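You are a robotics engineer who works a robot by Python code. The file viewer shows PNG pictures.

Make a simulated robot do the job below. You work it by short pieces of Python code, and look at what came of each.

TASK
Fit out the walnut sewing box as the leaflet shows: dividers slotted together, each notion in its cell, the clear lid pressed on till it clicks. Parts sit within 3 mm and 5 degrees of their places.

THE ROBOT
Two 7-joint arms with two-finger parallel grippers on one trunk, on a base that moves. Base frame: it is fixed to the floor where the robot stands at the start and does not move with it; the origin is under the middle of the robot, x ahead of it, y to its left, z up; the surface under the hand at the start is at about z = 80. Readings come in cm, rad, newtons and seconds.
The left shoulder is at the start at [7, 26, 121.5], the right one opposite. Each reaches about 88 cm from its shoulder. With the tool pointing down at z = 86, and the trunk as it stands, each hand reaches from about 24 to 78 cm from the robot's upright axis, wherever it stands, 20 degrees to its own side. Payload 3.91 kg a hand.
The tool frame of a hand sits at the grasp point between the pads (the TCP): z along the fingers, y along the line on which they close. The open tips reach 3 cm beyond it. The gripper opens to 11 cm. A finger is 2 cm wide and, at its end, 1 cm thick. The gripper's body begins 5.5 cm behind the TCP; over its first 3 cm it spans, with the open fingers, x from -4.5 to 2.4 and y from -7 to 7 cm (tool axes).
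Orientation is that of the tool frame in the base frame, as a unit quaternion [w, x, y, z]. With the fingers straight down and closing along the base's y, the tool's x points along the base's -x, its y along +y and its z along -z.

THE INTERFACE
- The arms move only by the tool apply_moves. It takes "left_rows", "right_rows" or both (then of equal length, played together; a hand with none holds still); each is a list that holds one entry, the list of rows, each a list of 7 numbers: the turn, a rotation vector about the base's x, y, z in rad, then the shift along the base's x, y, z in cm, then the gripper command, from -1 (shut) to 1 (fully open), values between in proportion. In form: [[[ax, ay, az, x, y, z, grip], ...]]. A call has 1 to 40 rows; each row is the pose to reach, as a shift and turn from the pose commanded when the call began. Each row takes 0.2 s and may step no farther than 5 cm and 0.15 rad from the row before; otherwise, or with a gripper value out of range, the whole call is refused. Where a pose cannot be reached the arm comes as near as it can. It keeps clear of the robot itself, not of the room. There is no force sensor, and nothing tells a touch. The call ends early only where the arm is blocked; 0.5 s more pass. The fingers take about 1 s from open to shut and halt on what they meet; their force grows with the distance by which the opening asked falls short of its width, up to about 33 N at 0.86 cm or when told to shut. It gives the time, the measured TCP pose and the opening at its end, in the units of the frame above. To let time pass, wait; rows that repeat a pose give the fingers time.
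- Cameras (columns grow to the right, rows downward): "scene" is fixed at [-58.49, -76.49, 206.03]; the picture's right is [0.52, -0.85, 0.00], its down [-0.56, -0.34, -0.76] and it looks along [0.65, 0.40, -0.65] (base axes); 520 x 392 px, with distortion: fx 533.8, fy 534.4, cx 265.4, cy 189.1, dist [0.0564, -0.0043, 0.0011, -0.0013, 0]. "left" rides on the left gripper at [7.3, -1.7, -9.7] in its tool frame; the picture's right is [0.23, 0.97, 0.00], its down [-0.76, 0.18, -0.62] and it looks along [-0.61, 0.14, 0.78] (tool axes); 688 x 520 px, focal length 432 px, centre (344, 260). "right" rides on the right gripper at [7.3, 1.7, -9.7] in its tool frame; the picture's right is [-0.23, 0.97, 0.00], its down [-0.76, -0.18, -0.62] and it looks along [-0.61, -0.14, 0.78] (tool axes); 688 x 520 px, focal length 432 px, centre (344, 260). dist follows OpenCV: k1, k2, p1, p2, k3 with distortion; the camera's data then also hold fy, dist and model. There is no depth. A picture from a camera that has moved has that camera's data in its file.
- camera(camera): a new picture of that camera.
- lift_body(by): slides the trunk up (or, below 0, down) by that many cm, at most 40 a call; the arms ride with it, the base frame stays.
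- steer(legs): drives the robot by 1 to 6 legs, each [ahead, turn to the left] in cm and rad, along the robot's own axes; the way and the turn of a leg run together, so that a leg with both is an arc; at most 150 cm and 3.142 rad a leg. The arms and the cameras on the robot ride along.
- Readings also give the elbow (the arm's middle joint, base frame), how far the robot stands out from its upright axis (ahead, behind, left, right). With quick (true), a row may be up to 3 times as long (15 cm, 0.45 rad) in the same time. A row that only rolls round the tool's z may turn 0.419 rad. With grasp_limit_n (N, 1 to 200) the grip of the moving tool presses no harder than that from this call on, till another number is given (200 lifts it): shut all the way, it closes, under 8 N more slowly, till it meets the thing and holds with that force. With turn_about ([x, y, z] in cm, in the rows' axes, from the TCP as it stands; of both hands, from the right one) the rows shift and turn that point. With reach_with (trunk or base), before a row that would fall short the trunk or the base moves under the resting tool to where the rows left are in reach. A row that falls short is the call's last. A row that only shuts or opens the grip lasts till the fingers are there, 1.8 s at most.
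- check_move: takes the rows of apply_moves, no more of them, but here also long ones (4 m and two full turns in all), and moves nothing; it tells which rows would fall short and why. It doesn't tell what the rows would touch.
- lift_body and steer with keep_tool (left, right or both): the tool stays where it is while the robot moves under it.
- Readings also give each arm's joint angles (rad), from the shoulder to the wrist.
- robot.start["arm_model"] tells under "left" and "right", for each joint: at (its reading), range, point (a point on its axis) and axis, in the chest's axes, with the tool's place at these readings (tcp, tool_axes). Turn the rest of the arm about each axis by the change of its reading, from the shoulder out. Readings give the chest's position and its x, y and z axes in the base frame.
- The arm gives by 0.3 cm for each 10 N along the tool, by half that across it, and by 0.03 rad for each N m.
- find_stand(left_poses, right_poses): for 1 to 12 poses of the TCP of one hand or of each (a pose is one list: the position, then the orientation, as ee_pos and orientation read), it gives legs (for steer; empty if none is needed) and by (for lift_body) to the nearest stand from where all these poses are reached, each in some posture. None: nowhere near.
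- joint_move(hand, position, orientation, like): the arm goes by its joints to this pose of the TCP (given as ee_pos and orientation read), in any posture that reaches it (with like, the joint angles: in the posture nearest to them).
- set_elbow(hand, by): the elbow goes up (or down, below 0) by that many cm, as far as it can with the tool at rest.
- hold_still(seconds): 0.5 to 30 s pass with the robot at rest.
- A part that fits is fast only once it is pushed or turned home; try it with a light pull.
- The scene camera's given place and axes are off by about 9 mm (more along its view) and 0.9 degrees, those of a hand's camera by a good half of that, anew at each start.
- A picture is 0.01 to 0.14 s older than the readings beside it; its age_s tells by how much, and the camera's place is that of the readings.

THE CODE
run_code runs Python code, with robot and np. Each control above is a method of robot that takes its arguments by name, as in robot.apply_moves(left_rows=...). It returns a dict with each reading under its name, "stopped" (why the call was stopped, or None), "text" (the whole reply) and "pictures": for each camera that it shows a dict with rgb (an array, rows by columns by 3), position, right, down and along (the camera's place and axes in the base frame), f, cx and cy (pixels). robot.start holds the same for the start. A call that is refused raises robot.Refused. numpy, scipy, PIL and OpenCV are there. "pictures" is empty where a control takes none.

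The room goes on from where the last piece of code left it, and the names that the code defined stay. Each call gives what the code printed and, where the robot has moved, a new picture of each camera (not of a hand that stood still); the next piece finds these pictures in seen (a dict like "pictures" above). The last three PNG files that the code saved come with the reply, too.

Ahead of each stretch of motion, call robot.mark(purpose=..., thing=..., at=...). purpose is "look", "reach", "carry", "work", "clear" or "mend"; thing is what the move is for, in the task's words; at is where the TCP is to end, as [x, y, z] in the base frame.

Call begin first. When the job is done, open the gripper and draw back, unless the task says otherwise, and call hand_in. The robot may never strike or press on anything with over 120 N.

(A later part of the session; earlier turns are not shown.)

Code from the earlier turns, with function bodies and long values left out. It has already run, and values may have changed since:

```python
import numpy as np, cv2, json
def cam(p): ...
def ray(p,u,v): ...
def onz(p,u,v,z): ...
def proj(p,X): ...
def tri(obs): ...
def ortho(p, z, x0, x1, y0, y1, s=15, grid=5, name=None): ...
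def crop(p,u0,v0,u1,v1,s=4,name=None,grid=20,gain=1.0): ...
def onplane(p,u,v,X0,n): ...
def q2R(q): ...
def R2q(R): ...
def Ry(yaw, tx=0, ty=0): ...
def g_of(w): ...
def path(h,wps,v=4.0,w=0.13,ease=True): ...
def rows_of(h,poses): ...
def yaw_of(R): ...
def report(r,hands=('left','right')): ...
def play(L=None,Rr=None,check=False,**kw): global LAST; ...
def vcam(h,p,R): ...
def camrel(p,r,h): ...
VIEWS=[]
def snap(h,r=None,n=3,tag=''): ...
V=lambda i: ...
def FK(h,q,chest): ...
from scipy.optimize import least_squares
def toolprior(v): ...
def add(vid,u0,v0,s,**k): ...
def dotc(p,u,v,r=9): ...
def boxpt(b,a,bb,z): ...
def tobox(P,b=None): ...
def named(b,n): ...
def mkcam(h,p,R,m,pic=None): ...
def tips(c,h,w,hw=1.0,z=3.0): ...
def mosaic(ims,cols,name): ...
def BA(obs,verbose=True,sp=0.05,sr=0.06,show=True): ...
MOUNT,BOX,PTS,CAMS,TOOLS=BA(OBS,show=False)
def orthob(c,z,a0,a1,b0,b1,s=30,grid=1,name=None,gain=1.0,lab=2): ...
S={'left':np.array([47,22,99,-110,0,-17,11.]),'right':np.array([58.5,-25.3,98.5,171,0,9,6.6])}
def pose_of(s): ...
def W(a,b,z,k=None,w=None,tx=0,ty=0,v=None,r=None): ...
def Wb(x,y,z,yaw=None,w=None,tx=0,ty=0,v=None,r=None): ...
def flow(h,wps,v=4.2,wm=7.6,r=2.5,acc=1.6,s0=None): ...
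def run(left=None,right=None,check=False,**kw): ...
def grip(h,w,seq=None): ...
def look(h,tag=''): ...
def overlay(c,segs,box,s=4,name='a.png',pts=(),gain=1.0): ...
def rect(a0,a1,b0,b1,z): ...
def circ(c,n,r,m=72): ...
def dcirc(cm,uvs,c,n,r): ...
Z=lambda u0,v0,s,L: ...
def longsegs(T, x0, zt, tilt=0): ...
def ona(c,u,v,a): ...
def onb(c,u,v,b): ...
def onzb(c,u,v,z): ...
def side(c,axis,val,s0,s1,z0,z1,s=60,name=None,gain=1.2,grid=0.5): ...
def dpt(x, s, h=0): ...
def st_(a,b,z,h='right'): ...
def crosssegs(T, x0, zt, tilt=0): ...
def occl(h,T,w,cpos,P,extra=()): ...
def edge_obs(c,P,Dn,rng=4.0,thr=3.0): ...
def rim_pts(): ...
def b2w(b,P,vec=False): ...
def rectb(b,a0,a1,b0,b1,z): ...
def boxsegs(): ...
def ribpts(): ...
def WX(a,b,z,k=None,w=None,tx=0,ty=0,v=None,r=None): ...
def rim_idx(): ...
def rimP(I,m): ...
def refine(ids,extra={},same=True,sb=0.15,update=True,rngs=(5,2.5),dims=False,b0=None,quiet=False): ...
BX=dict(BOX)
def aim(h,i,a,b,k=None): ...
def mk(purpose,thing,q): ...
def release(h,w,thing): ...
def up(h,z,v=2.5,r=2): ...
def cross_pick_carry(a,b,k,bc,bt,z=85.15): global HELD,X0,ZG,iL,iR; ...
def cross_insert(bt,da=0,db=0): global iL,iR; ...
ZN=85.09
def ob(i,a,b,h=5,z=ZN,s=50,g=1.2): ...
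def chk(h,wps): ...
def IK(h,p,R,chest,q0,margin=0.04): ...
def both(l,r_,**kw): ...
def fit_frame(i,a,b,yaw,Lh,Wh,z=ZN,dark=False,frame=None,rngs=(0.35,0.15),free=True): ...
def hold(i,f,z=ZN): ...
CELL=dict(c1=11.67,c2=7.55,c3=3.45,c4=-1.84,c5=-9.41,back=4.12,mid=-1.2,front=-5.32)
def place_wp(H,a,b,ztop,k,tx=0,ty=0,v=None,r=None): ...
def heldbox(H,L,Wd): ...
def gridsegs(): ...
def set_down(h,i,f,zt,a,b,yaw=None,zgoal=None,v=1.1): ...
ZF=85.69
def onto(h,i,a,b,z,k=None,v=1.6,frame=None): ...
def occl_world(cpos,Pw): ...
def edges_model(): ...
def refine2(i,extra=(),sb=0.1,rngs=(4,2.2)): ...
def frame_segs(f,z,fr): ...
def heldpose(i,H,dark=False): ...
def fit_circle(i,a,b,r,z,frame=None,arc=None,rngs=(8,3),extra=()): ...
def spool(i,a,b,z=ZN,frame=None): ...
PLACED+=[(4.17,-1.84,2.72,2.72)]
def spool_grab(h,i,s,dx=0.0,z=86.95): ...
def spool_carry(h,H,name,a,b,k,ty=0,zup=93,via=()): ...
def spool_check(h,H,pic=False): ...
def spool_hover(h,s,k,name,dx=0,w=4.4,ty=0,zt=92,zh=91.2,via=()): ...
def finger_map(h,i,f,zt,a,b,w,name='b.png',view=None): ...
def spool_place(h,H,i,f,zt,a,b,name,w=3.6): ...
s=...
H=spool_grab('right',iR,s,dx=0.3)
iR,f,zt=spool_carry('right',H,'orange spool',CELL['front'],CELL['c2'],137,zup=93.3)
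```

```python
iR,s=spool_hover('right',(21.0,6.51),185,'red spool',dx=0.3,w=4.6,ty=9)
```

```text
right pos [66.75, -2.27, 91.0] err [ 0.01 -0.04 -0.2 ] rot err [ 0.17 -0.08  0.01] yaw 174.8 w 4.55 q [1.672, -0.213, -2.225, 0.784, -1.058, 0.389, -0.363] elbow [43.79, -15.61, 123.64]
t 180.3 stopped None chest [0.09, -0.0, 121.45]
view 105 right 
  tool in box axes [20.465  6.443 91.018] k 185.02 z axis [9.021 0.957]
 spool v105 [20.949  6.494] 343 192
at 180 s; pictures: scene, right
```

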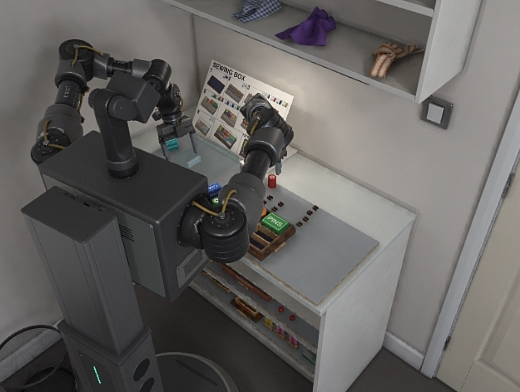

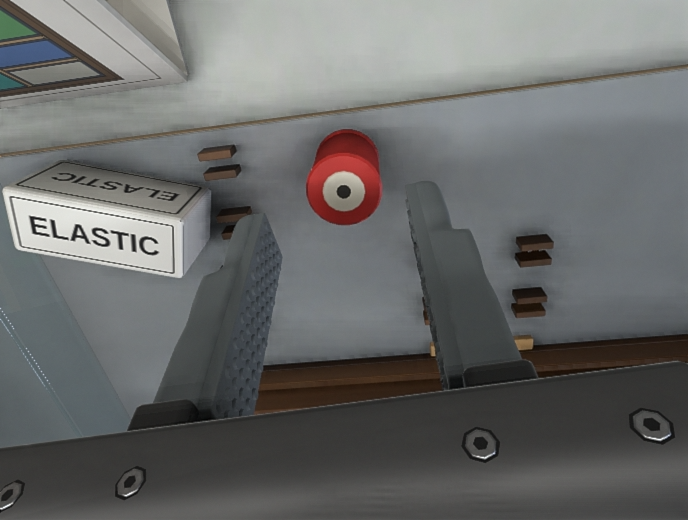

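```python
fE=fit_frame(iR,20.3,17.7,72,3.35,1.2,dark=True,rngs=(0.25,0.1))
H=spool_grab('right',iR,s,dx=0.25,z=86.98)
iR,f,zt=spool_carry('right',H,'red spool',CELL['front'],11.66,137,ty=9,zup=93.3)
finger_map('right',iR,f,zt,CELL['front'],11.66,3.6,name=None)
```

```text
frame v105: a 20.18 b 17.51 yaw 71.98 half 3.38 1.20 n 56 rms 0.003
right pos [66.7, -2.35, 87.11] err [-0.   -0.13  0.03] rot err [ 0.17 -0.19  0.01] yaw 174.8 w 4.55 q [1.574, -0.223, -2.189, 0.695, -1.068, 0.321, -0.431] elbow [43.39, -15.18, 119.76]
t 181.6 stopped None chest [0.1, 0.01, 121.4]
right pos [66.73, -2.31, 87.09] err [ 0.03 -0.09  0.01] rot err [ 0.17 -0.08  0.01] yaw 174.8 w 2.95 q [1.574, -0.227, -2.19, 0.688, -1.068, 0.326, -0.433] elbow [43.32, -15.18, 119.79]
t 183.0 stopped None chest [0.1, 0.03, 121.4]
view 106 right 
  tool in box axes [20.433  6.425 87.057] k 184.98 z axis [8.995 0.995]
 spool v106 [20.963  6.493] 338 235
 in hand [ 0.216 -0.015  2.027]
right pos [41.99, 7.83, 92.38] err [ 0.04 -0.03  0.01] rot err [-0.01 -0.2   0.39] yaw 127.5 w 2.95 q [1.801, -0.346, -1.95, 1.595, -1.265, 0.159, 1.265] elbow [40.97, -10.25, 128.03]
t 185.7 stopped None chest [-0.01, -0.04, 121.12]
view 107 right 
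  tool in box axes [-5.761 11.96  92.32 ] k 137.64 z axis [ 6.857 -6.157]
 v107 n(a) 42 n(b) 72 tool in box [-5.743 11.947 92.333] box [0.045 0.044] yaw 0.36
 predicted [-5.335 11.593 90.368]
 spool v107 [-5.329 11.58 ] 338 234
  finger gap to -1.3 11.8 0.57
  finger gap to -5.3 7.6 0.45
at 186 s; pictures: scene, right, a.png
```

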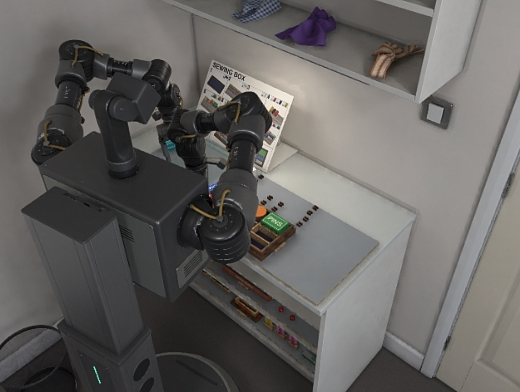

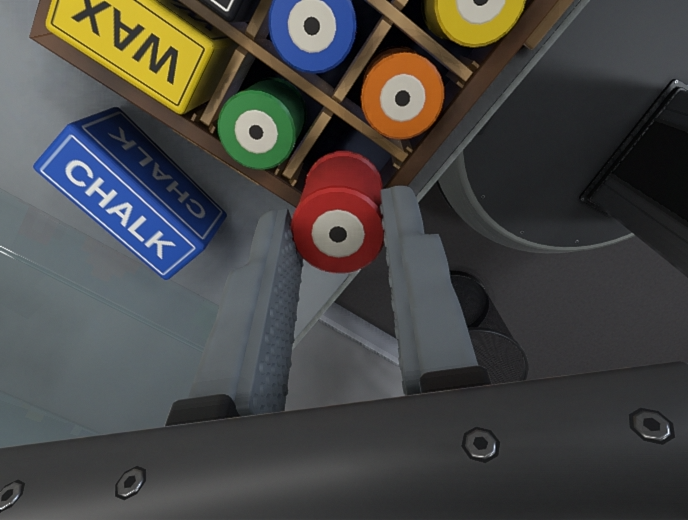

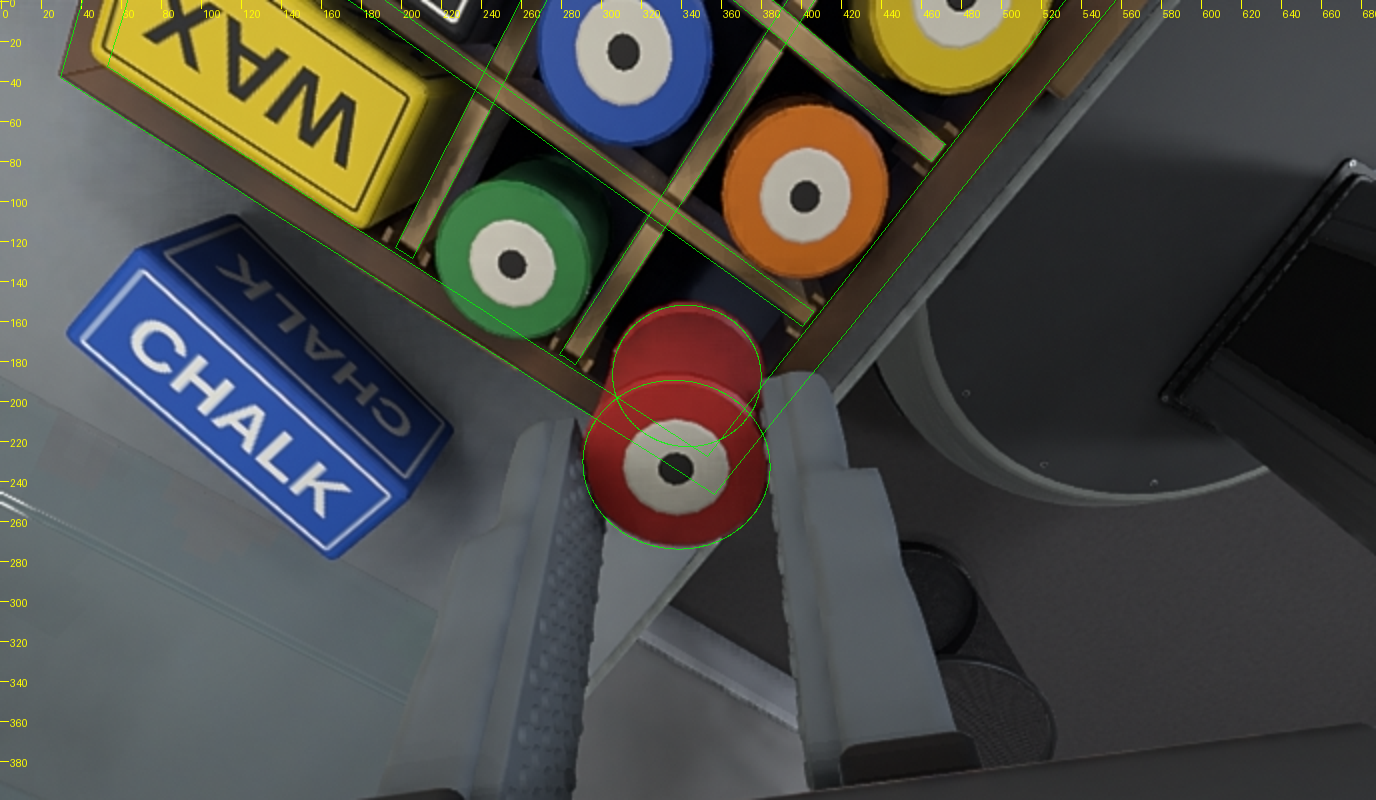

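```python
ok=spool_place('right',H,iR,f,zt,-5.31,11.64,'red spool')
```

```text
shift [0.029 0.056] turn 0.00 dz -4.78
right pos [42.0, 7.79, 87.67] err [ 0.02 -0.12  0.08] rot err [-0.16 -0.26  0.38] yaw 127.5 w 2.95 q [1.703, -0.37, -2.025, 1.532, -1.227, 0.089, 1.237] elbow [41.22, -9.84, 124.35]
t 187.0 stopped None chest [-0.02, -0.06, 121.12]
view 108 right 
  tool in box axes [-5.714 11.987 87.592] k 137.63 z axis [ 6.865 -6.19 ]
 v108 n(a) 38 n(b) 28 tool in box [-5.61  12.05  87.644] box [-0.019 -0.014] yaw 0.29
 predicted [-5.201 11.696 85.678]
 spool v108 [-5.197 11.682] 338 234
seated [-5.197 11.682  0.   ] 85.67813478469023 z err 0.08
right pos [42.16, 7.74, 87.59] err [ 0.18 -0.17 -0.  ] rot err [-0.16 -0.26  0.38] yaw 127.5 w 3.56 q [1.702, -0.37, -2.026, 1.531, -1.225, 0.087, 1.237] elbow [41.27, -9.66, 124.53]
t 187.8 stopped None chest [-0.04, -0.05, 121.12]
at 188 s; pictures: scene, right
```

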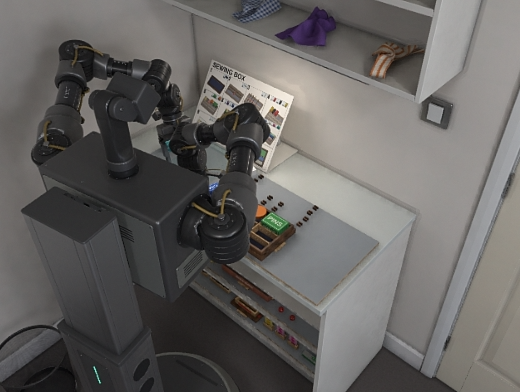

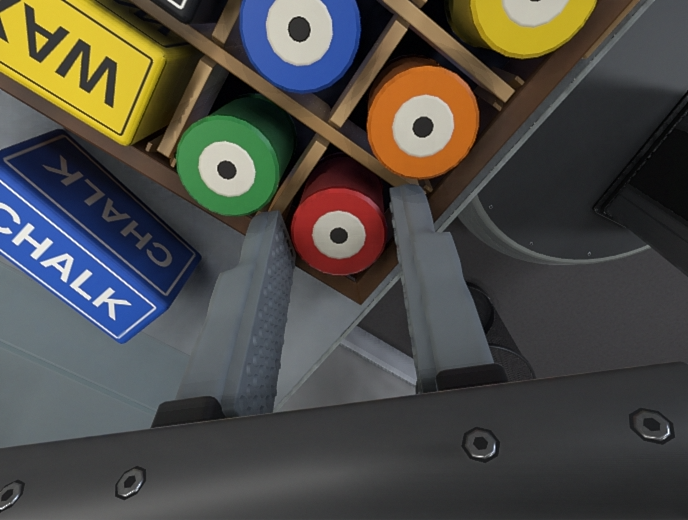

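```python
qr=flow('right',[up('right',93,2.5,2),W(-1,-31,99,103,ty=-15)])
ql=[S['left'].copy()]*6+flow('left',[W(2.0,18.78,93,-106,9.3,v=3,r=1),W(2.0,18.78,91.5,v=2)])
mk('reach','chalk box',boxpt(BOX,2,18.78,87))
r=both(ql,qr);iL=look('left');iR=look('right')
fC=fit_frame(iL,2.0,18.78,-16,3.37,1.2)
refine2(iR)
orthob(CAMS[iR],ZF,-9,9,-15,15,46,1,'a.png')
for k,ty in[(-180,0),(-180,6),(-180,10)]:
    chk('left',[WX(-1.2,-9.4,93,k,ty=ty),WX(-1.2,-9.4,87.5,k,ty=ty),WX(-5.3,-9.4,93,k,ty=ty),WX(-5.3,-9.4,87.5,k,ty=ty)])
```

```text
left pos [50.62, 13.1, 91.49] err [-0.17 -0.05 -0.01] rot err [-0.04 -0.16 -0.23] yaw -116.4 w 9.29 q [1.758, 0.283, -2.005, 1.773, -1.162, 0.099, 1.014] elbow [43.69, 33.7, 126.97]
right pos [38.97, -35.22, 98.92] err [-0.08  0.1  -0.08] rot err [ 0.04 -0.01  0.36] yaw 93.2 w 3.56 q [1.993, 1.166, -1.998, 2.255, -1.213, 0.237, 1.044] elbow [23.23, -60.01, 127.68]
t 191.3 stopped None chest [0.03, 0.06, 121.53]
view 109 left 
  tool in box axes [ 1.886 18.749 91.524] k 253.82 z axis [ 0.117 -0.026]
view 110 right 
  tool in box axes [ -1.065 -30.922  98.957] k 103.39 z axis [-3.333 14.426]
 frame v109: a 2.13 b 18.73 yaw -15.59 half 3.38 1.20 n 56 rms 0.002
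 v110 n(a) 190 n(b) 118 tool in box [ -1.19  -30.898  98.965] box [-0.001 -0.018] yaw 0.22
left [38.7, -13.3, 87.5] every row is in reach
left [38.7, -13.3, 87.5] every row is in reach
left [38.7, -13.3, 87.5] every row is in reach
at 191 s; pictures: scene, right, left, a.png
```

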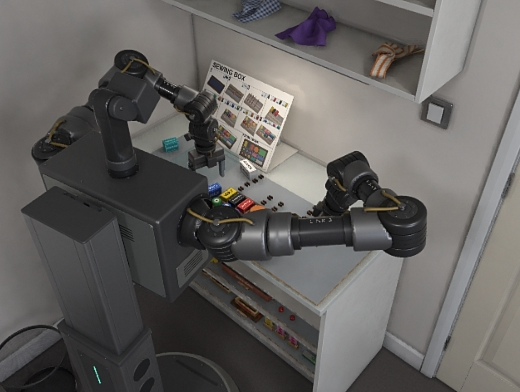

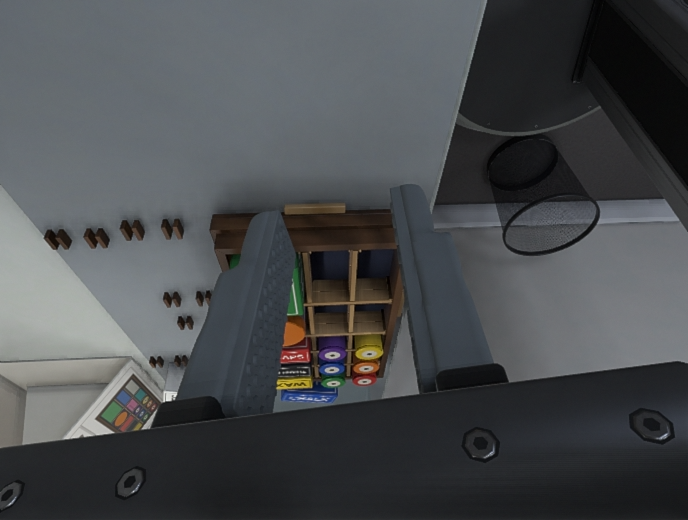

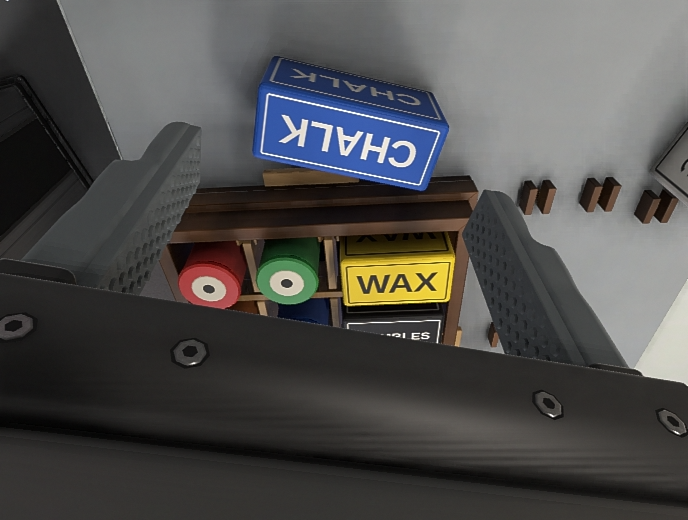

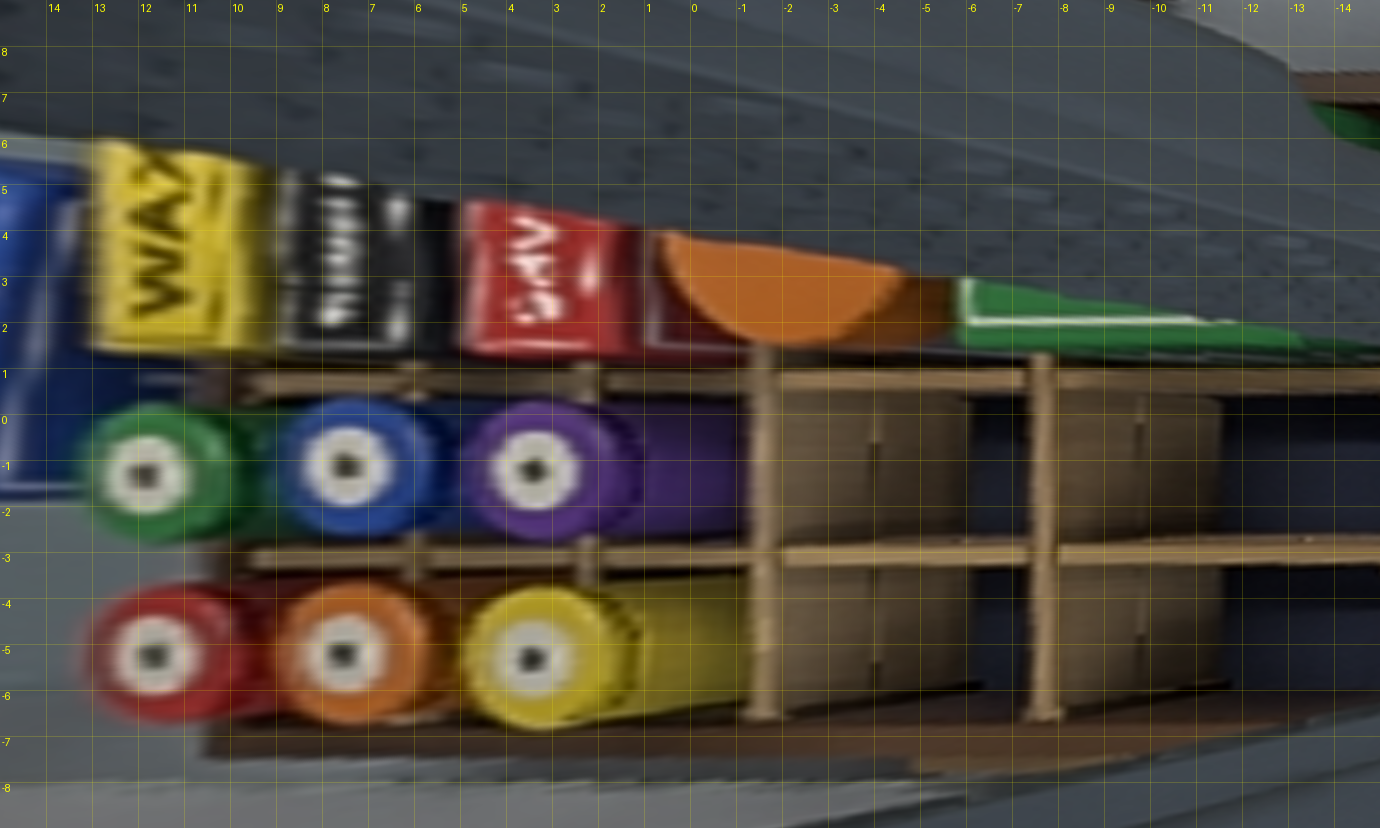

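```python
def box_grab(h,i,f,k,z=86.95,dark=False,dx=0):
    st_=S[h];R=Ry(BOX['yaw']+k,st_[4],st_[5]);zt=(z-ZN+dx*R.apply([1,0,0])[2])/-R.apply([0,0,1])[2];p=tobox(boxpt(BOX,f[0],f[1],ZN)-R.apply([dx,0,zt]))
    run(**{h:onto(h,i,p[0],p[1],z,k)});run(**{h:grip(h,0)});g=look(h)
    pp,RR=TOOLS[g];c=boxpt(BOX,f[0],f[1],ZN);y=RR.apply([0,1,0]);c=tobox(c-y*((c-pp)@y))
    f=fit_frame(g,c[0],c[1],f[2],f[3],f[4],dark=dark,free=False,rngs=(0.14,0.08) if dark else (0.3,0.12));return hold(g,f)
def box_carry(h,H,name,a,b,k,L,ty=0,zup=93.3,via=(),dark=False,zv=91.5):
    q=flow(h,[up(h,zup,2.4,2),*via,place_wp(H,a,b,zv,k,ty=ty,r=1),place_wp(H,a,b,90.4,k,ty=ty,v=1.6)])
    mk('carry',name,boxpt(BX,a,b,87.5));run(**{h:q});return box_check(h,H,L,dark,True)
def box_check(h,H,L,dark=False,pic=False):
    i=look(h);refine2(i,heldbox(H,L,3));f,zt=heldpose(i,H,dark)
    if pic:overlay(CAMS[i],gridsegs()+frame_segs(f,zt,BX),(0,0,688,400),2,'a.png')
    return i,f,zt
H=box_grab('left',iL,fC,fC[2]-90)
iL,f,zt=box_carry('left',H,'chalk box',CELL['mid'],-9.35,-180,7.5)
```

```text
left pos [50.87, 13.01, 87.06] err [-0.15 -0.09  0.11] rot err [ 0.06 -0.1  -0.25] yaw -115.8 w 9.29 q [1.677, 0.258, -2.056, 1.709, -1.105, 0.04, 0.984] elbow [44.13, 32.8, 124.28]
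t 192.5 stopped None chest [0.05, 0.03, 121.55]
left pos [50.89, 13.05, 87.08] err [-0.13 -0.05  0.13] rot err [ 0.06 -0.1  -0.16] yaw -115.7 w 7.45 q [1.677, 0.258, -2.054, 1.707, -1.107, 0.042, 0.984] elbow [44.04, 32.84, 124.07]
t 194.0 stopped None chest [0.03, 0.05, 121.55]
view 111 left 
  tool in box axes [ 2.142 18.725 87.045] k 254.37 z axis [0.055 0.078]
 frame v111: a 2.12 b 18.64 yaw -15.68 half 3.37 1.21 n 56 rms 0.004
 in hand [-0.089 -0.005  1.955]
left pos [42.67, -13.97, 92.35] err [-0.12  0.05 -0.01] rot err [-0.14 -0.33 -0.04] yaw 170.0 w 7.45 q [1.773, -0.408, -1.958, 1.375, -1.141, 0.265, 0.061] elbow [39.99, 8.2, 127.41]
t 197.4 stopped None chest [0.01, -0.01, 121.72]
view 112 left 
  tool in box axes [-1.155 -9.367 92.37 ] k 180.22 z axis [ 0.329 -0.159]
 v112 n(a) 63 n(b) 64 tool in box [-1.178 -9.33  92.379] box [-0.002 -0.03 ] yaw 0.15
 predicted [-1.256 -9.331 90.424] yaw -89.98 tilt [-0.208  0.164]
 frame v112: a -1.26 b -9.33 yaw -90.04 half 3.37 1.21 n 56 rms 0.002
at 197 s; pictures: scene, left, a.png
```

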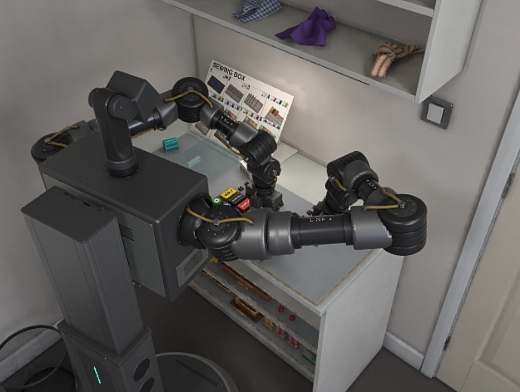

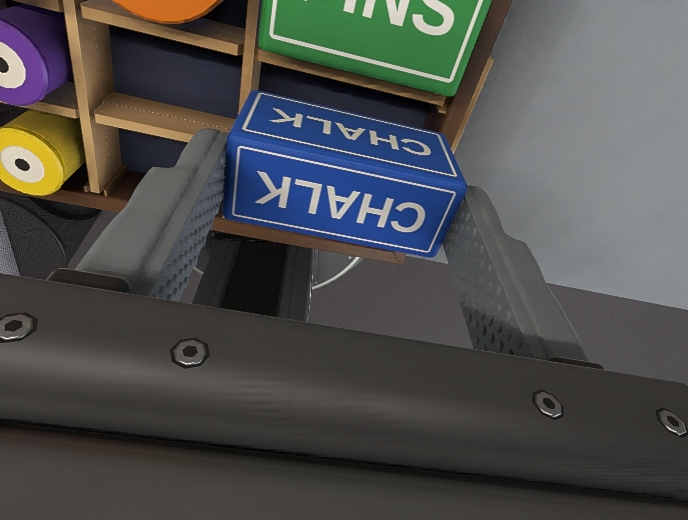

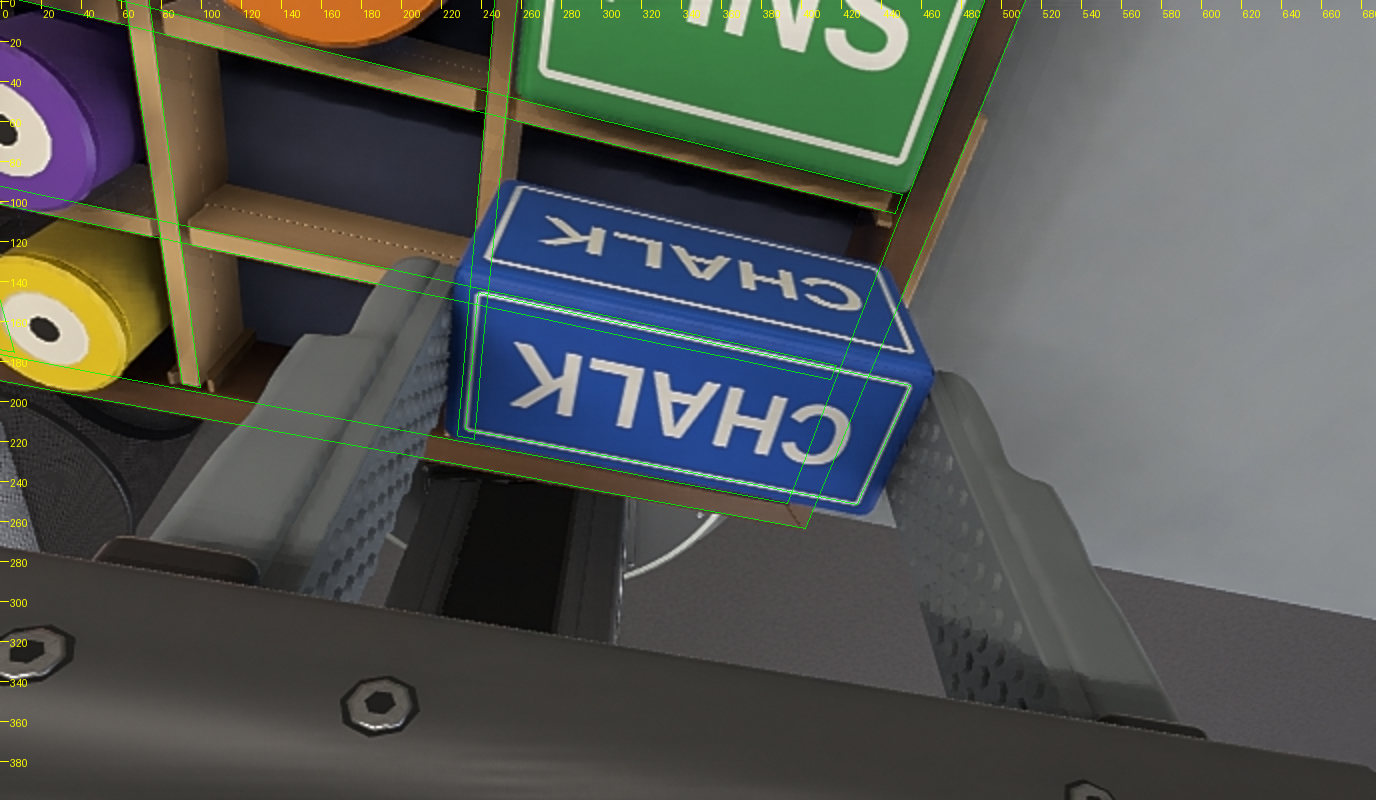

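```python
def box_place(h,H,i,f,zt,a,b,yaw,name,L,w,dark=False):
    q=set_down(h,i,f,zt,a,b,yaw);r=run(**{h:q},check=True)
    if 'every row' not in r['text']:return False
    run(**{h:q});j,f2,z2=box_check(h,H,L,dark);ee=VIEWS[j]['ee'][2]-S[h][2]
    ok=abs(z2-ZF)<0.16 and np.hypot(f2[0]-a,f2[1]-b)<0.17
    print('seated' if ok else 'CHECK',f2,z2,'z err %.2f'%ee)
    if ok:PLACED.append((f2[0],f2[1],1.5,L/2));release(h,w,name)
    return ok
ok=box_place('left',H,iL,f,zt,-1.2,-9.35,90,'chalk box',7.5,8.6)
for k,ty in[(-198,0),(-198,6)]:
    chk('left',[W(20,17.45,93,k,ty=ty),W(20,17.45,87,k,ty=ty),W(20,17.45,93,k,ty=ty),WX(-5.5,-9.4,93,-180,ty=ty),WX(-5.5,-9.4,87.5,-180,ty=ty)])
```

```text
shift [ 0.052 -0.026] turn 0.04 dz -4.83
every row is in reach
left pos [42.85, -14.03, 87.47] err [ 0.01  0.02 -0.05] rot err [-0.02 -0.23 -0.08] yaw 170.0 w 7.45 q [1.606, -0.412, -1.95, 1.283, -1.199, 0.136, -0.03] elbow [40.67, 8.14, 122.16]
t 198.9 stopped None chest [0.08, -0.01, 122.13]
view 113 left 
  tool in box axes [-1.025 -9.374 87.521] k 180.17 z axis [ 0.229 -0.043]
 v113 n(a) 9 n(b) 78 tool in box [-1.128 -9.338 87.519] box [ 0.05  -0.032] yaw 0.21
 predicted [-1.209 -9.335 85.564] yaw -90.09 tilt [-0.138  0.045]
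 frame v113: a -1.21 b -9.33 yaw -90.09 half 3.37 1.21 n 56 rms 0.002
seated [ -1.21   -9.335 -90.091   3.372   1.211] 85.56374376718382 z err -0.05
left pos [42.84, -13.93, 87.38] err [-0.    0.12 -0.14] rot err [-0.02 -0.23 -0.08] yaw 170.0 w 8.58 q [1.602, -0.407, -1.93, 1.285, -1.218, 0.127, -0.035] elbow [40.51, 8.74, 121.62]
t 199.6 stopped None chest [0.03, -0.02, 121.75]
left [38.5, -13.3, 87.5] every row is in reach
left [38.5, -13.3, 87.5] every row is in reach
at 200 s; pictures: scene, left
```

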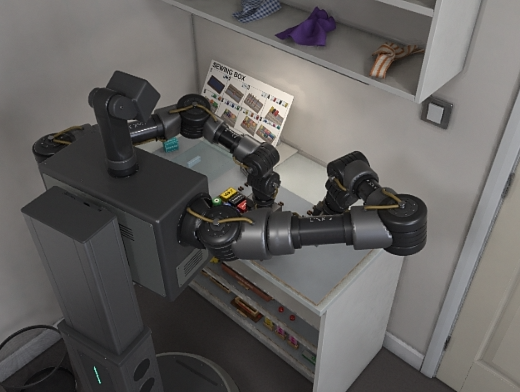

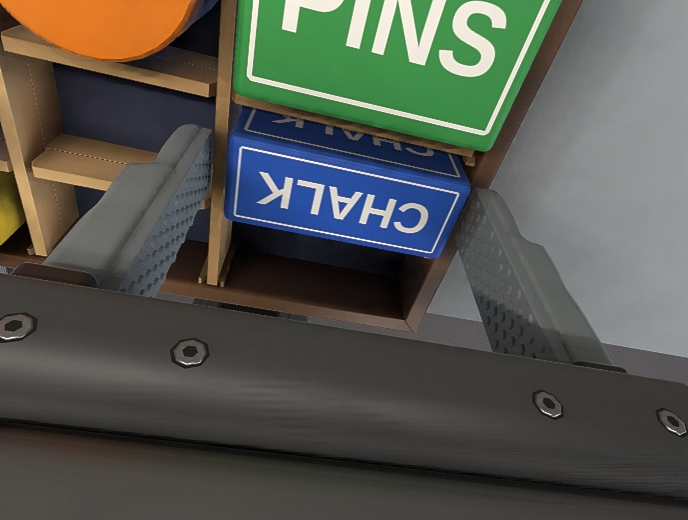

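```python
sift=cv2.SIFT_create(contrastThreshold=0.02);X=[]
def g2(i):return cv2.resize(cv2.cvtColor(V(i)['rgb'],cv2.COLOR_RGB2GRAY),None,fx=2,fy=2,interpolation=cv2.INTER_CUBIC)
for i,j in[(2,5),(2,0),(5,0),(2,60),(5,60)]:
    k1,d1=sift.detectAndCompute(g2(i),None);k2,d2=sift.detectAndCompute(g2(j),None)
    for m,n in cv2.BFMatcher().knnMatch(d1,d2,k=2):
        if m.distance<0.75*n.distance:
            p=np.array(k1[m.queryIdx].pt)/2-.25;q=np.array(k2[m.trainIdx].pt)/2-.25;P,e=tri([(CAMS[i],*p),(CAMS[j],*q)]);P=tobox(P)
            if np.abs(e).max()<1 and P[0]>23 and 81<P[2]<110:X.append(P)
X=np.array(X);s=least_squares(lambda x:X[:,0]-x[0]-x[1]*(X[:,2]-81)-x[2]*(X[:,1]-30),[24,.5,0],loss='cauchy',f_scale=.2);print(len(X),s.x,X[:,2].min(),X[:,2].max());LF=s.x
for ty in(6,10):
    R=Ry(BOX['yaw']-198,0,ty);p=boxpt(BOX,20,17.45,87)
    for n,pt in[('cam',[7.05,-1.64,-9.9]),('cam+2.5',[9.5,-1.64,-9.0]),('body',[2.4,-7,-5.5])]:
        Q=tobox(p+R.apply(pt));print(ty,n,Q,'gap %.1f'%((LF[0]+LF[1]*(Q[2]-81)+LF[2]*(Q[1]-30)-Q[0])/np.hypot(1,LF[1])))
crop(snap('scene')['pic'],225,130,345,250,8,'a.png',grid=0,gain=1.5);
```

```text
608 [25.292  0.54  -0.017] 81.1674482191519 93.9869957284894
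6 cam [26.191 17.163 97.583] gap 7.3
6 cam+2.5 [28.598 16.381 96.944] gap 4.9
6 body [23.886 23.547 92.721] gap 6.9
10 cam [25.475 17.395 97.974] gap 8.1
10 cam+2.5 [27.918 16.602 97.513] gap 5.7
10 body [23.503 23.672 92.833] gap 7.3
view 114 scene
at 200 s; pictures: a.png
```

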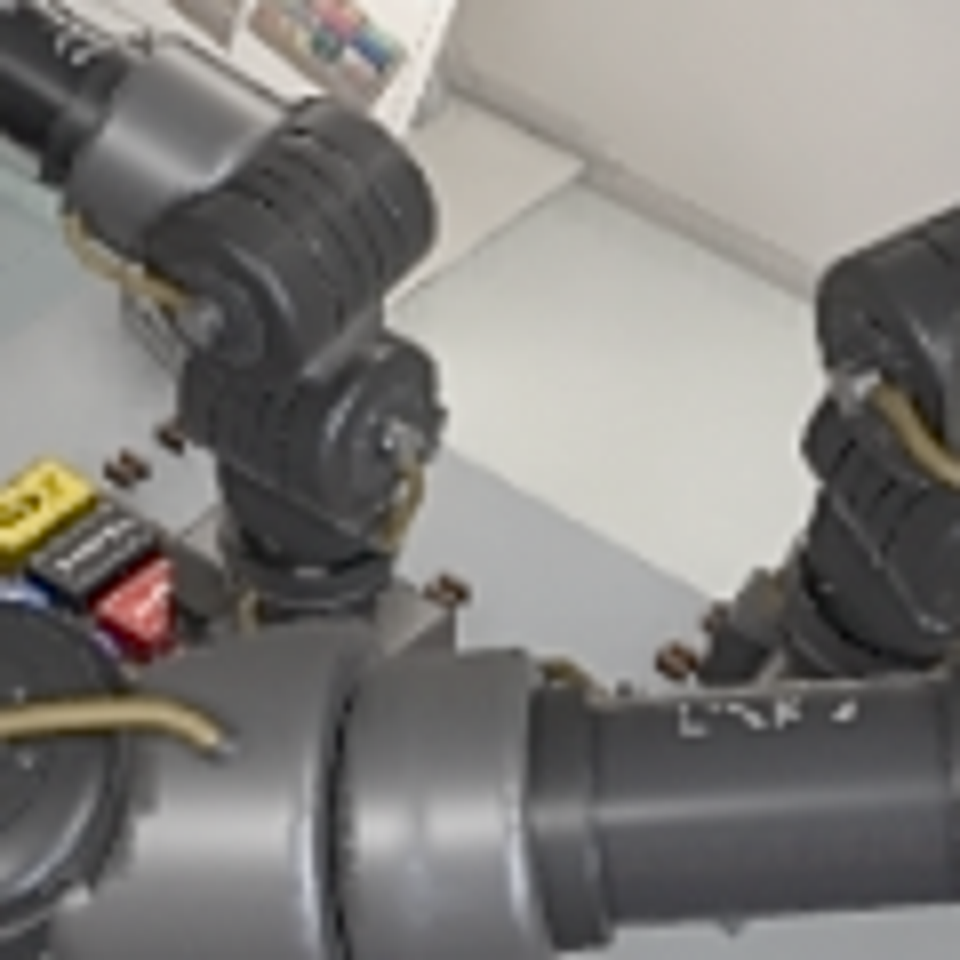

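```python
def box_hover(h,f,k,w,name,ty=0,dark=False,zt=92.3,via=(),dx=0):
    R=Ry(BOX['yaw']+k,0,ty);p=tobox(boxpt(BOX,f[0],f[1],ZN)-R.apply([dx,0,1.9]))
    q=flow(h,[up(h,zt,2.5,2),*via,W(p[0],p[1],zt,k,w,ty=ty,r=1),W(p[0],p[1],91.3,ty=ty,v=2)]);mk('reach',name,boxpt(BOX,p[0],p[1],87));run(**{h:q});i=look(h)
    f=fit_frame(i,*f,dark=dark,rngs=(0.25,0.1));overlay(CAMS[i],frame_segs(f,ZN,BOX),(150,0,550,330),2,'a.png');return i,f
iL,fE=box_hover('left',fE,-198,9.2,'elastic box',ty=6,dark=True)
```

```text
left pos [68.08, 8.79, 91.45] err [-0.2   0.01  0.15] rot err [ 0.08 -0.04  0.02] yaw 151.8 w 9.11 q [1.682, -0.063, -2.224, 0.826, -1.028, 0.464, -1.044] elbow [44.47, 21.22, 124.13]
t 202.5 stopped None chest [0.03, -0.0, 121.76]
view 115 left 
  tool in box axes [19.774 17.573 91.414] k 162.01 z axis [ 5.684 -1.667]
 frame v115: a 20.17 b 17.55 yaw 71.80 half 3.38 1.20 n 56 rms 0.001
at 203 s; pictures: scene, left, a.png
```

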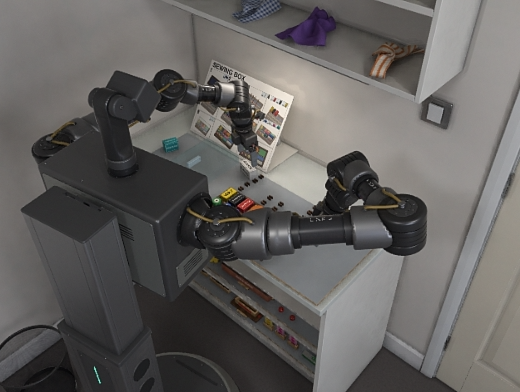

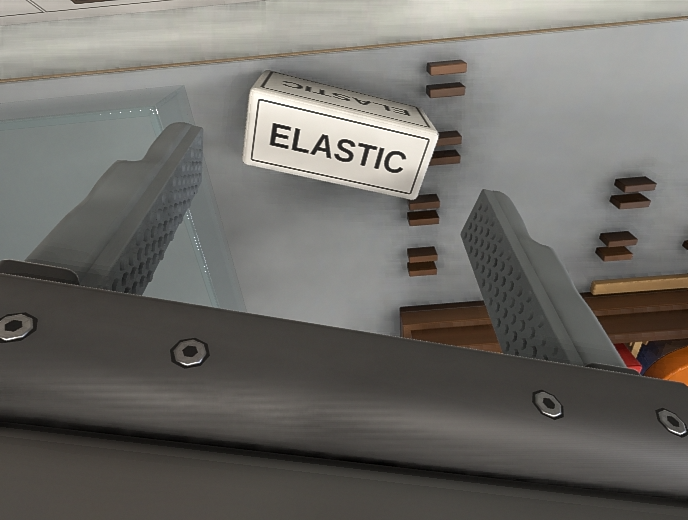

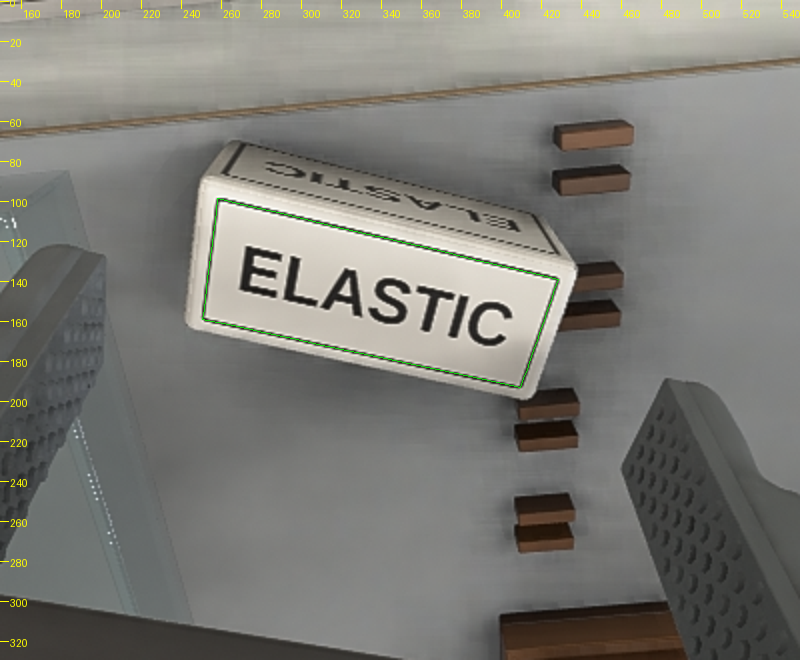

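```python
H=box_grab('left',iL,fE,fE[2]+90-360,z=87.0,dark=True)
iL,f,zt=box_carry('left',H,'elastic box',-5.28,-9.35,-180,7.5,ty=6,dark=True,zv=91.7)
```

```text
left pos [68.34, 8.53, 86.99] err [-0.08 -0.28  0.06] rot err [ 0.26  0.14 -0.13] yaw 151.5 w 9.11 q [1.592, -0.105, -2.274, 0.721, -0.974, 0.475, -1.068] elbow [44.14, 19.64, 120.56]
t 203.7 stopped None chest [0.06, -0.01, 121.76]
left pos [68.22, 8.56, 87.02] err [-0.2  -0.25  0.09] rot err [-0.02 -0.03 -0.13] yaw 151.5 w 7.39 q [1.595, -0.098, -2.267, 0.73, -0.972, 0.468, -1.066] elbow [44.61, 20.18, 120.66]
t 205.3 stopped None chest [0.04, -0.03, 121.75]
view 116 left 
  tool in box axes [20.001 17.355 87.046] k 161.64 z axis [ 5.758 -1.84 ]
 frame v116: a 20.15 b 17.31 yaw 71.45 half 3.33 1.20 n 56 rms 0.006
 in hand [-0.053 -0.004  1.962]
left pos [38.49, -13.31, 92.35] err [-0.09 -0.01 -0.01] rot err [ 0.07 -0.1  -0.37] yaw 169.7 w 7.38 q [1.747, -0.396, -1.874, 1.606, -1.222, 0.047, 0.253] elbow [40.38, 8.67, 126.73]
t 208.5 stopped None chest [0.11, -0.02, 121.92]
view 117 left 
  tool in box axes [-5.418 -9.436 92.364] k 179.87 z axis [6.078 0.082]
 v117 n(a) 60 n(b) 43 tool in box [-5.545 -9.368 92.344] box [ 0.088 -0.048] yaw 0.15
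 predicted [-5.389 -9.361 90.388] yaw 89.53 tilt [-0.034 -0.022]
 frame v117: a -5.39 b -9.36 yaw 89.56 half 3.32 1.20 n 56 rms 0.004
at 208 s; pictures: scene, left, a.png
```

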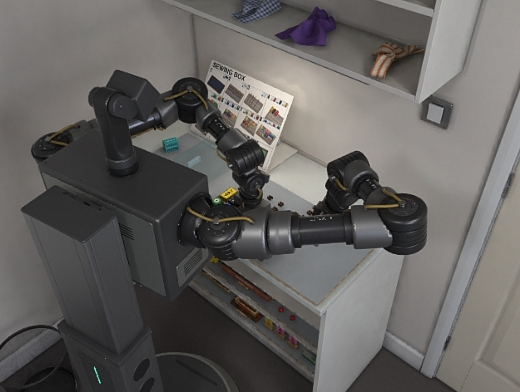

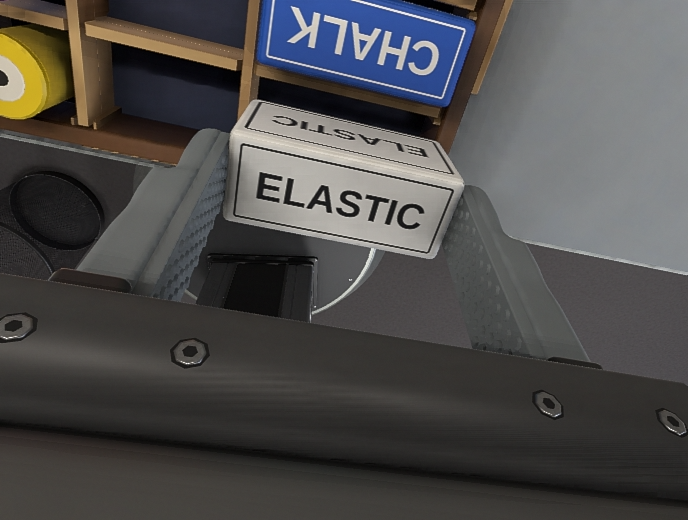

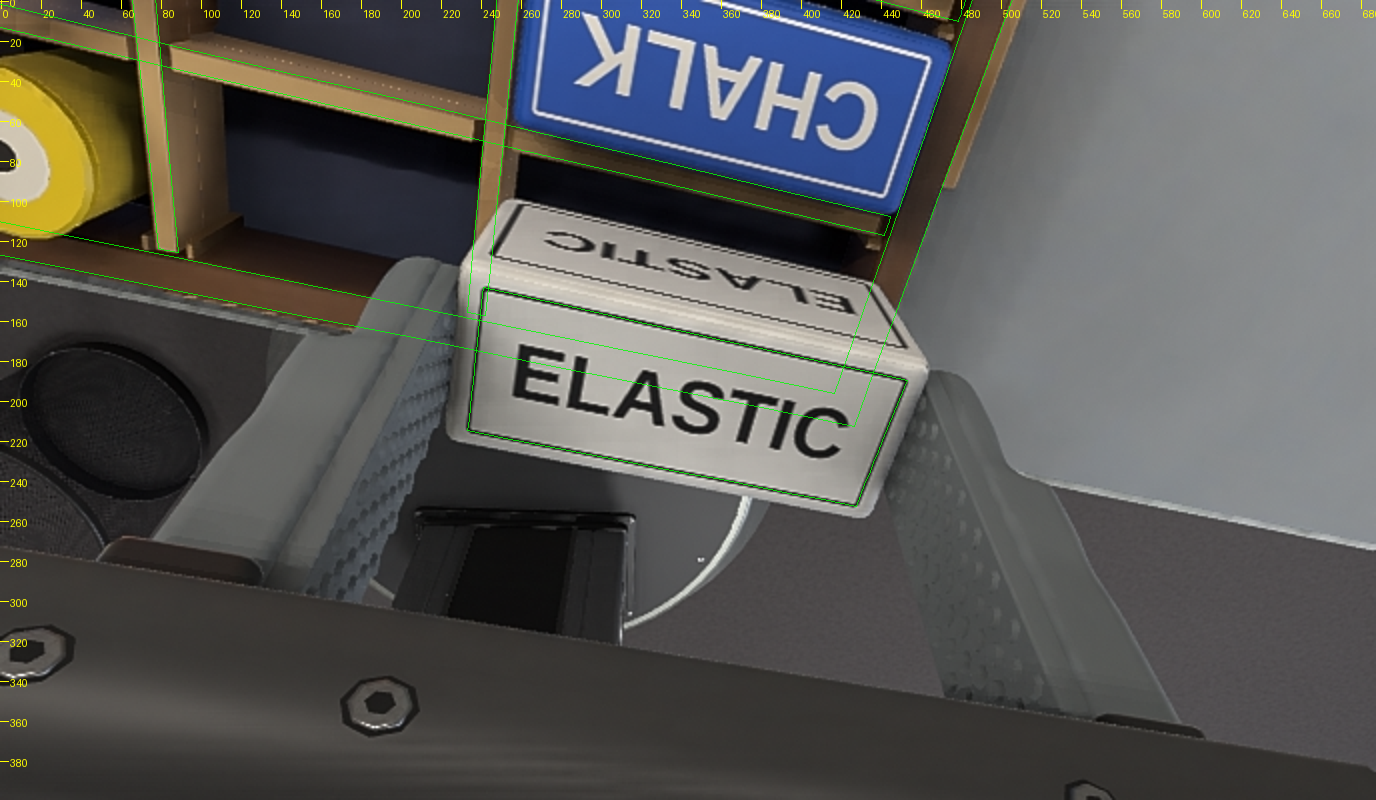

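```python
ok=box_place('left',H,iL,f,zt,-5.28,-9.35,90,'elastic box',7.45,8.6,dark=True)
fN=fit_frame(0,11.45,50.5,-20,2.44,1.2)
for k,ty in[(-200,0),(-200,5)]:
    chk('left',[W(11.45,50.5,93,k,ty=ty),W(11.45,50.5,87,k,ty=ty),W(11.45,50.5,95,k,ty=ty),WX(-5.3,-1.84,93,-270,ty=ty),WX(-5.3,-1.84,87.5,-270,ty=ty)])
    chk('left',[W(11.45,50.5,95,k,ty=ty),WX(-5.3,-1.84,93,-90,ty=ty),WX(-5.3,-1.84,87.5,-90,ty=ty)])
```

```text
shift [ 0.11  -0.007] turn 0.44 dz -4.80
every row is in reach
left pos [38.46, -13.37, 87.72] err [-0.23 -0.07  0.16] rot err [ 0.05  0.01 -0.24] yaw 170.2 w 7.38 q [1.651, -0.415, -1.958, 1.548, -1.176, -0.019, 0.223] elbow [40.38, 7.95, 123.21]
t 209.8 stopped None chest [0.08, -0.03, 121.92]
view 118 left 
  tool in box axes [-5.433 -9.494 87.711] k 180.32 z axis [6.026 0.101]
 v118 n(a) 52 n(b) 39 tool in box [-5.458 -9.365 87.685] box [ 0.031 -0.101] yaw 0.09
 predicted [-5.304 -9.358 85.729] yaw 90.05 tilt [ 0.017 -0.005]
 frame v118: a -5.30 b -9.36 yaw 90.07 half 3.32 1.20 n 56 rms 0.004
seated [-5.305 -9.359 90.069  3.323  1.203] 85.72900079436718 z err 0.16
left pos [38.47, -13.4, 87.7] err [-0.22 -0.1   0.14] rot err [ 0.04 -0.1  -0.24] yaw 170.2 w 8.59 q [1.651, -0.415, -1.958, 1.546, -1.176, -0.019, 0.223] elbow [40.55, 8.33, 123.5]
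t 210.3 stopped None chest [0.08, -0.04, 121.92]
 frame v0: a 11.48 b 50.52 yaw -21.06 half 2.45 1.22 n 56 rms 0.007
left [40.0, -6.0, 87.5] every row is in reach
left [40.0, -6.0, 87.5] every row is in reach
left [40.0, -6.0, 87.5] every row is in reach
left [40.0, -6.0, 87.5] every row is in reach
at 210 s; pictures: scene, left
```

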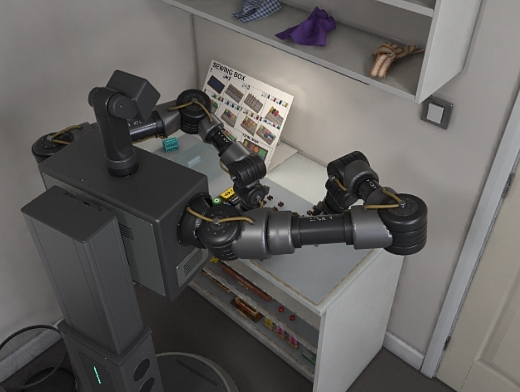

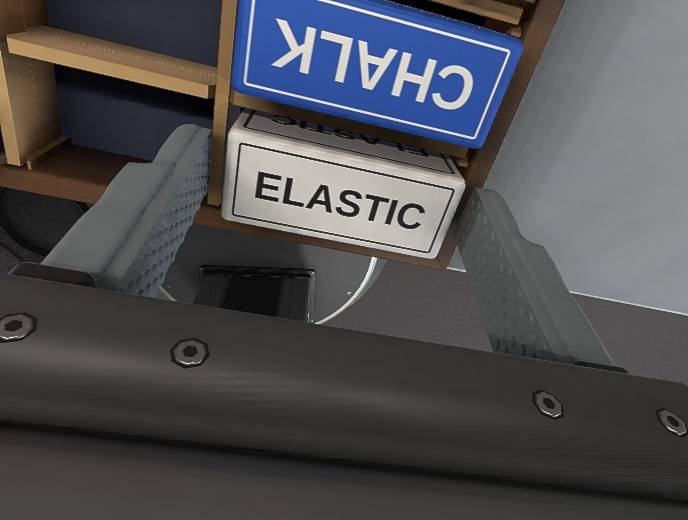

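```python
iL,fN=box_hover('left',fN,-201,4.9,'needles box',zt=93.2)
```

```text
left pos [65.55, 42.62, 91.24] err [-0.18 -0.1  -0.06] rot err [-0.08  0.14  0.21] yaw 149.0 w 4.93 q [1.677, 0.476, -2.234, 0.812, -1.162, 0.483, -1.709] elbow [41.66, 41.34, 124.01]
t 214.5 stopped None chest [0.04, 0.09, 122.13]
view 119 left 
  tool in box axes [11.363 50.421 91.28 ] k 159.12 z axis [-0.021 -0.102]
 frame v119: a 11.45 b 50.52 yaw -21.22 half 2.44 1.20 n 56 rms 0.002
at 215 s; pictures: scene, left, a.png
```

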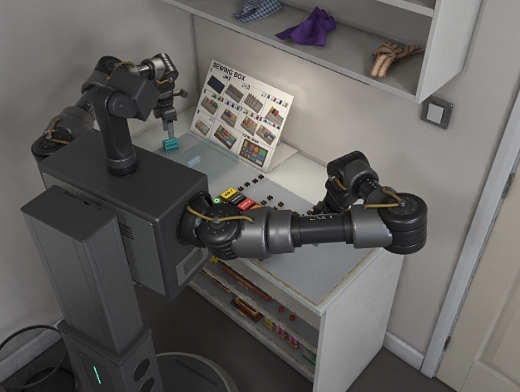

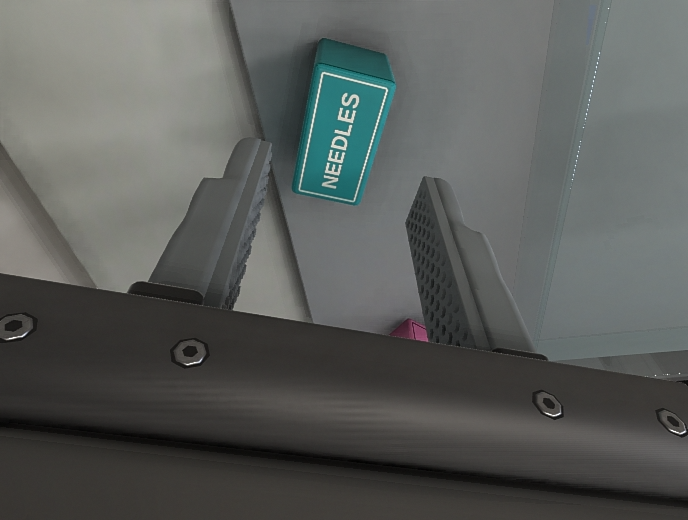

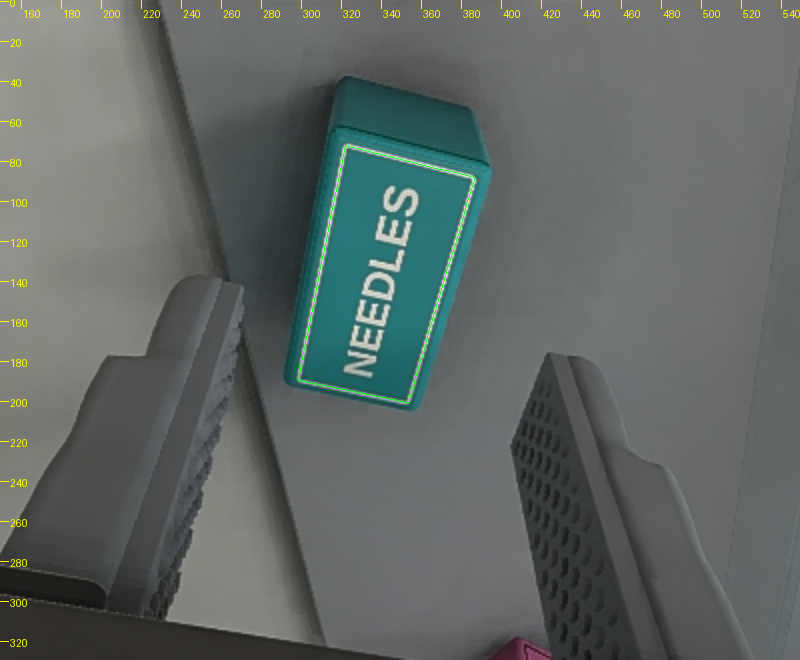

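```python
H=box_grab('left',iL,fN,fN[2]-180)
iL,f,zt=box_carry('left',H,'needles box',-5.3,CELL['c4'],-90,5.45,zup=95.4,zv=92.5)
finger_map('left',iL,f,zt,-5.3,CELL['c4'],4.0,name=None)
```

```text
left pos [65.6, 42.8, 86.95] err [-0.21  0.01 -0.02] rot err [ 0.03  0.11 -0.07] yaw 148.4 w 4.93 q [1.587, 0.443, -2.255, 0.724, -1.093, 0.499, -1.721] elbow [42.33, 40.09, 120.51]
t 215.7 stopped None chest [0.04, 0.09, 122.13]
left pos [65.78, 42.6, 87.04] err [-0.03 -0.19  0.07] rot err [ 0.03  0.11 -0.07] yaw 148.4 w 3.01 q [1.587, 0.44, -2.258, 0.716, -1.093, 0.506, -1.723] elbow [42.14, 39.96, 120.61]
t 217.2 stopped None chest [0.03, 0.07, 122.13]
view 120 left 
  tool in box axes [11.552 50.513 87.049] k 158.69 z axis [-0.035 -0.033]
 frame v120: a 11.45 b 50.55 yaw -21.61 half 2.44 1.19 n 56 rms 0.004
 in hand [-0.109 -0.004  1.959]
left pos [39.93, -5.98, 92.48] err [-0.07 -0.12  0.12] rot err [ 0.16 -0.01 -0.06] yaw -100.1 w 2.98 q [1.728, -0.188, -1.866, 1.749, -1.229, 0.096, 1.751] elbow [42.79, 15.63, 126.8]
t 221.9 stopped None chest [-0.14, -0.09, 121.93]
view 121 left 
  tool in box axes [-5.339 -1.946 92.462] k 269.93 z axis [0.003 0.198]
 v121 n(a) 54 n(b) 28 tool in box [-5.402 -1.872 92.533] box [ 0.05  -0.068] yaw 0.19
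 predicted [-5.405 -1.975 90.574] yaw 89.44 tilt [-0.011 -0.219]
 frame v121: a -5.41 b -1.97 yaw 89.42 half 2.44 1.19 n 56 rms 0.005
at 222 s; pictures: scene, left, a.png
```

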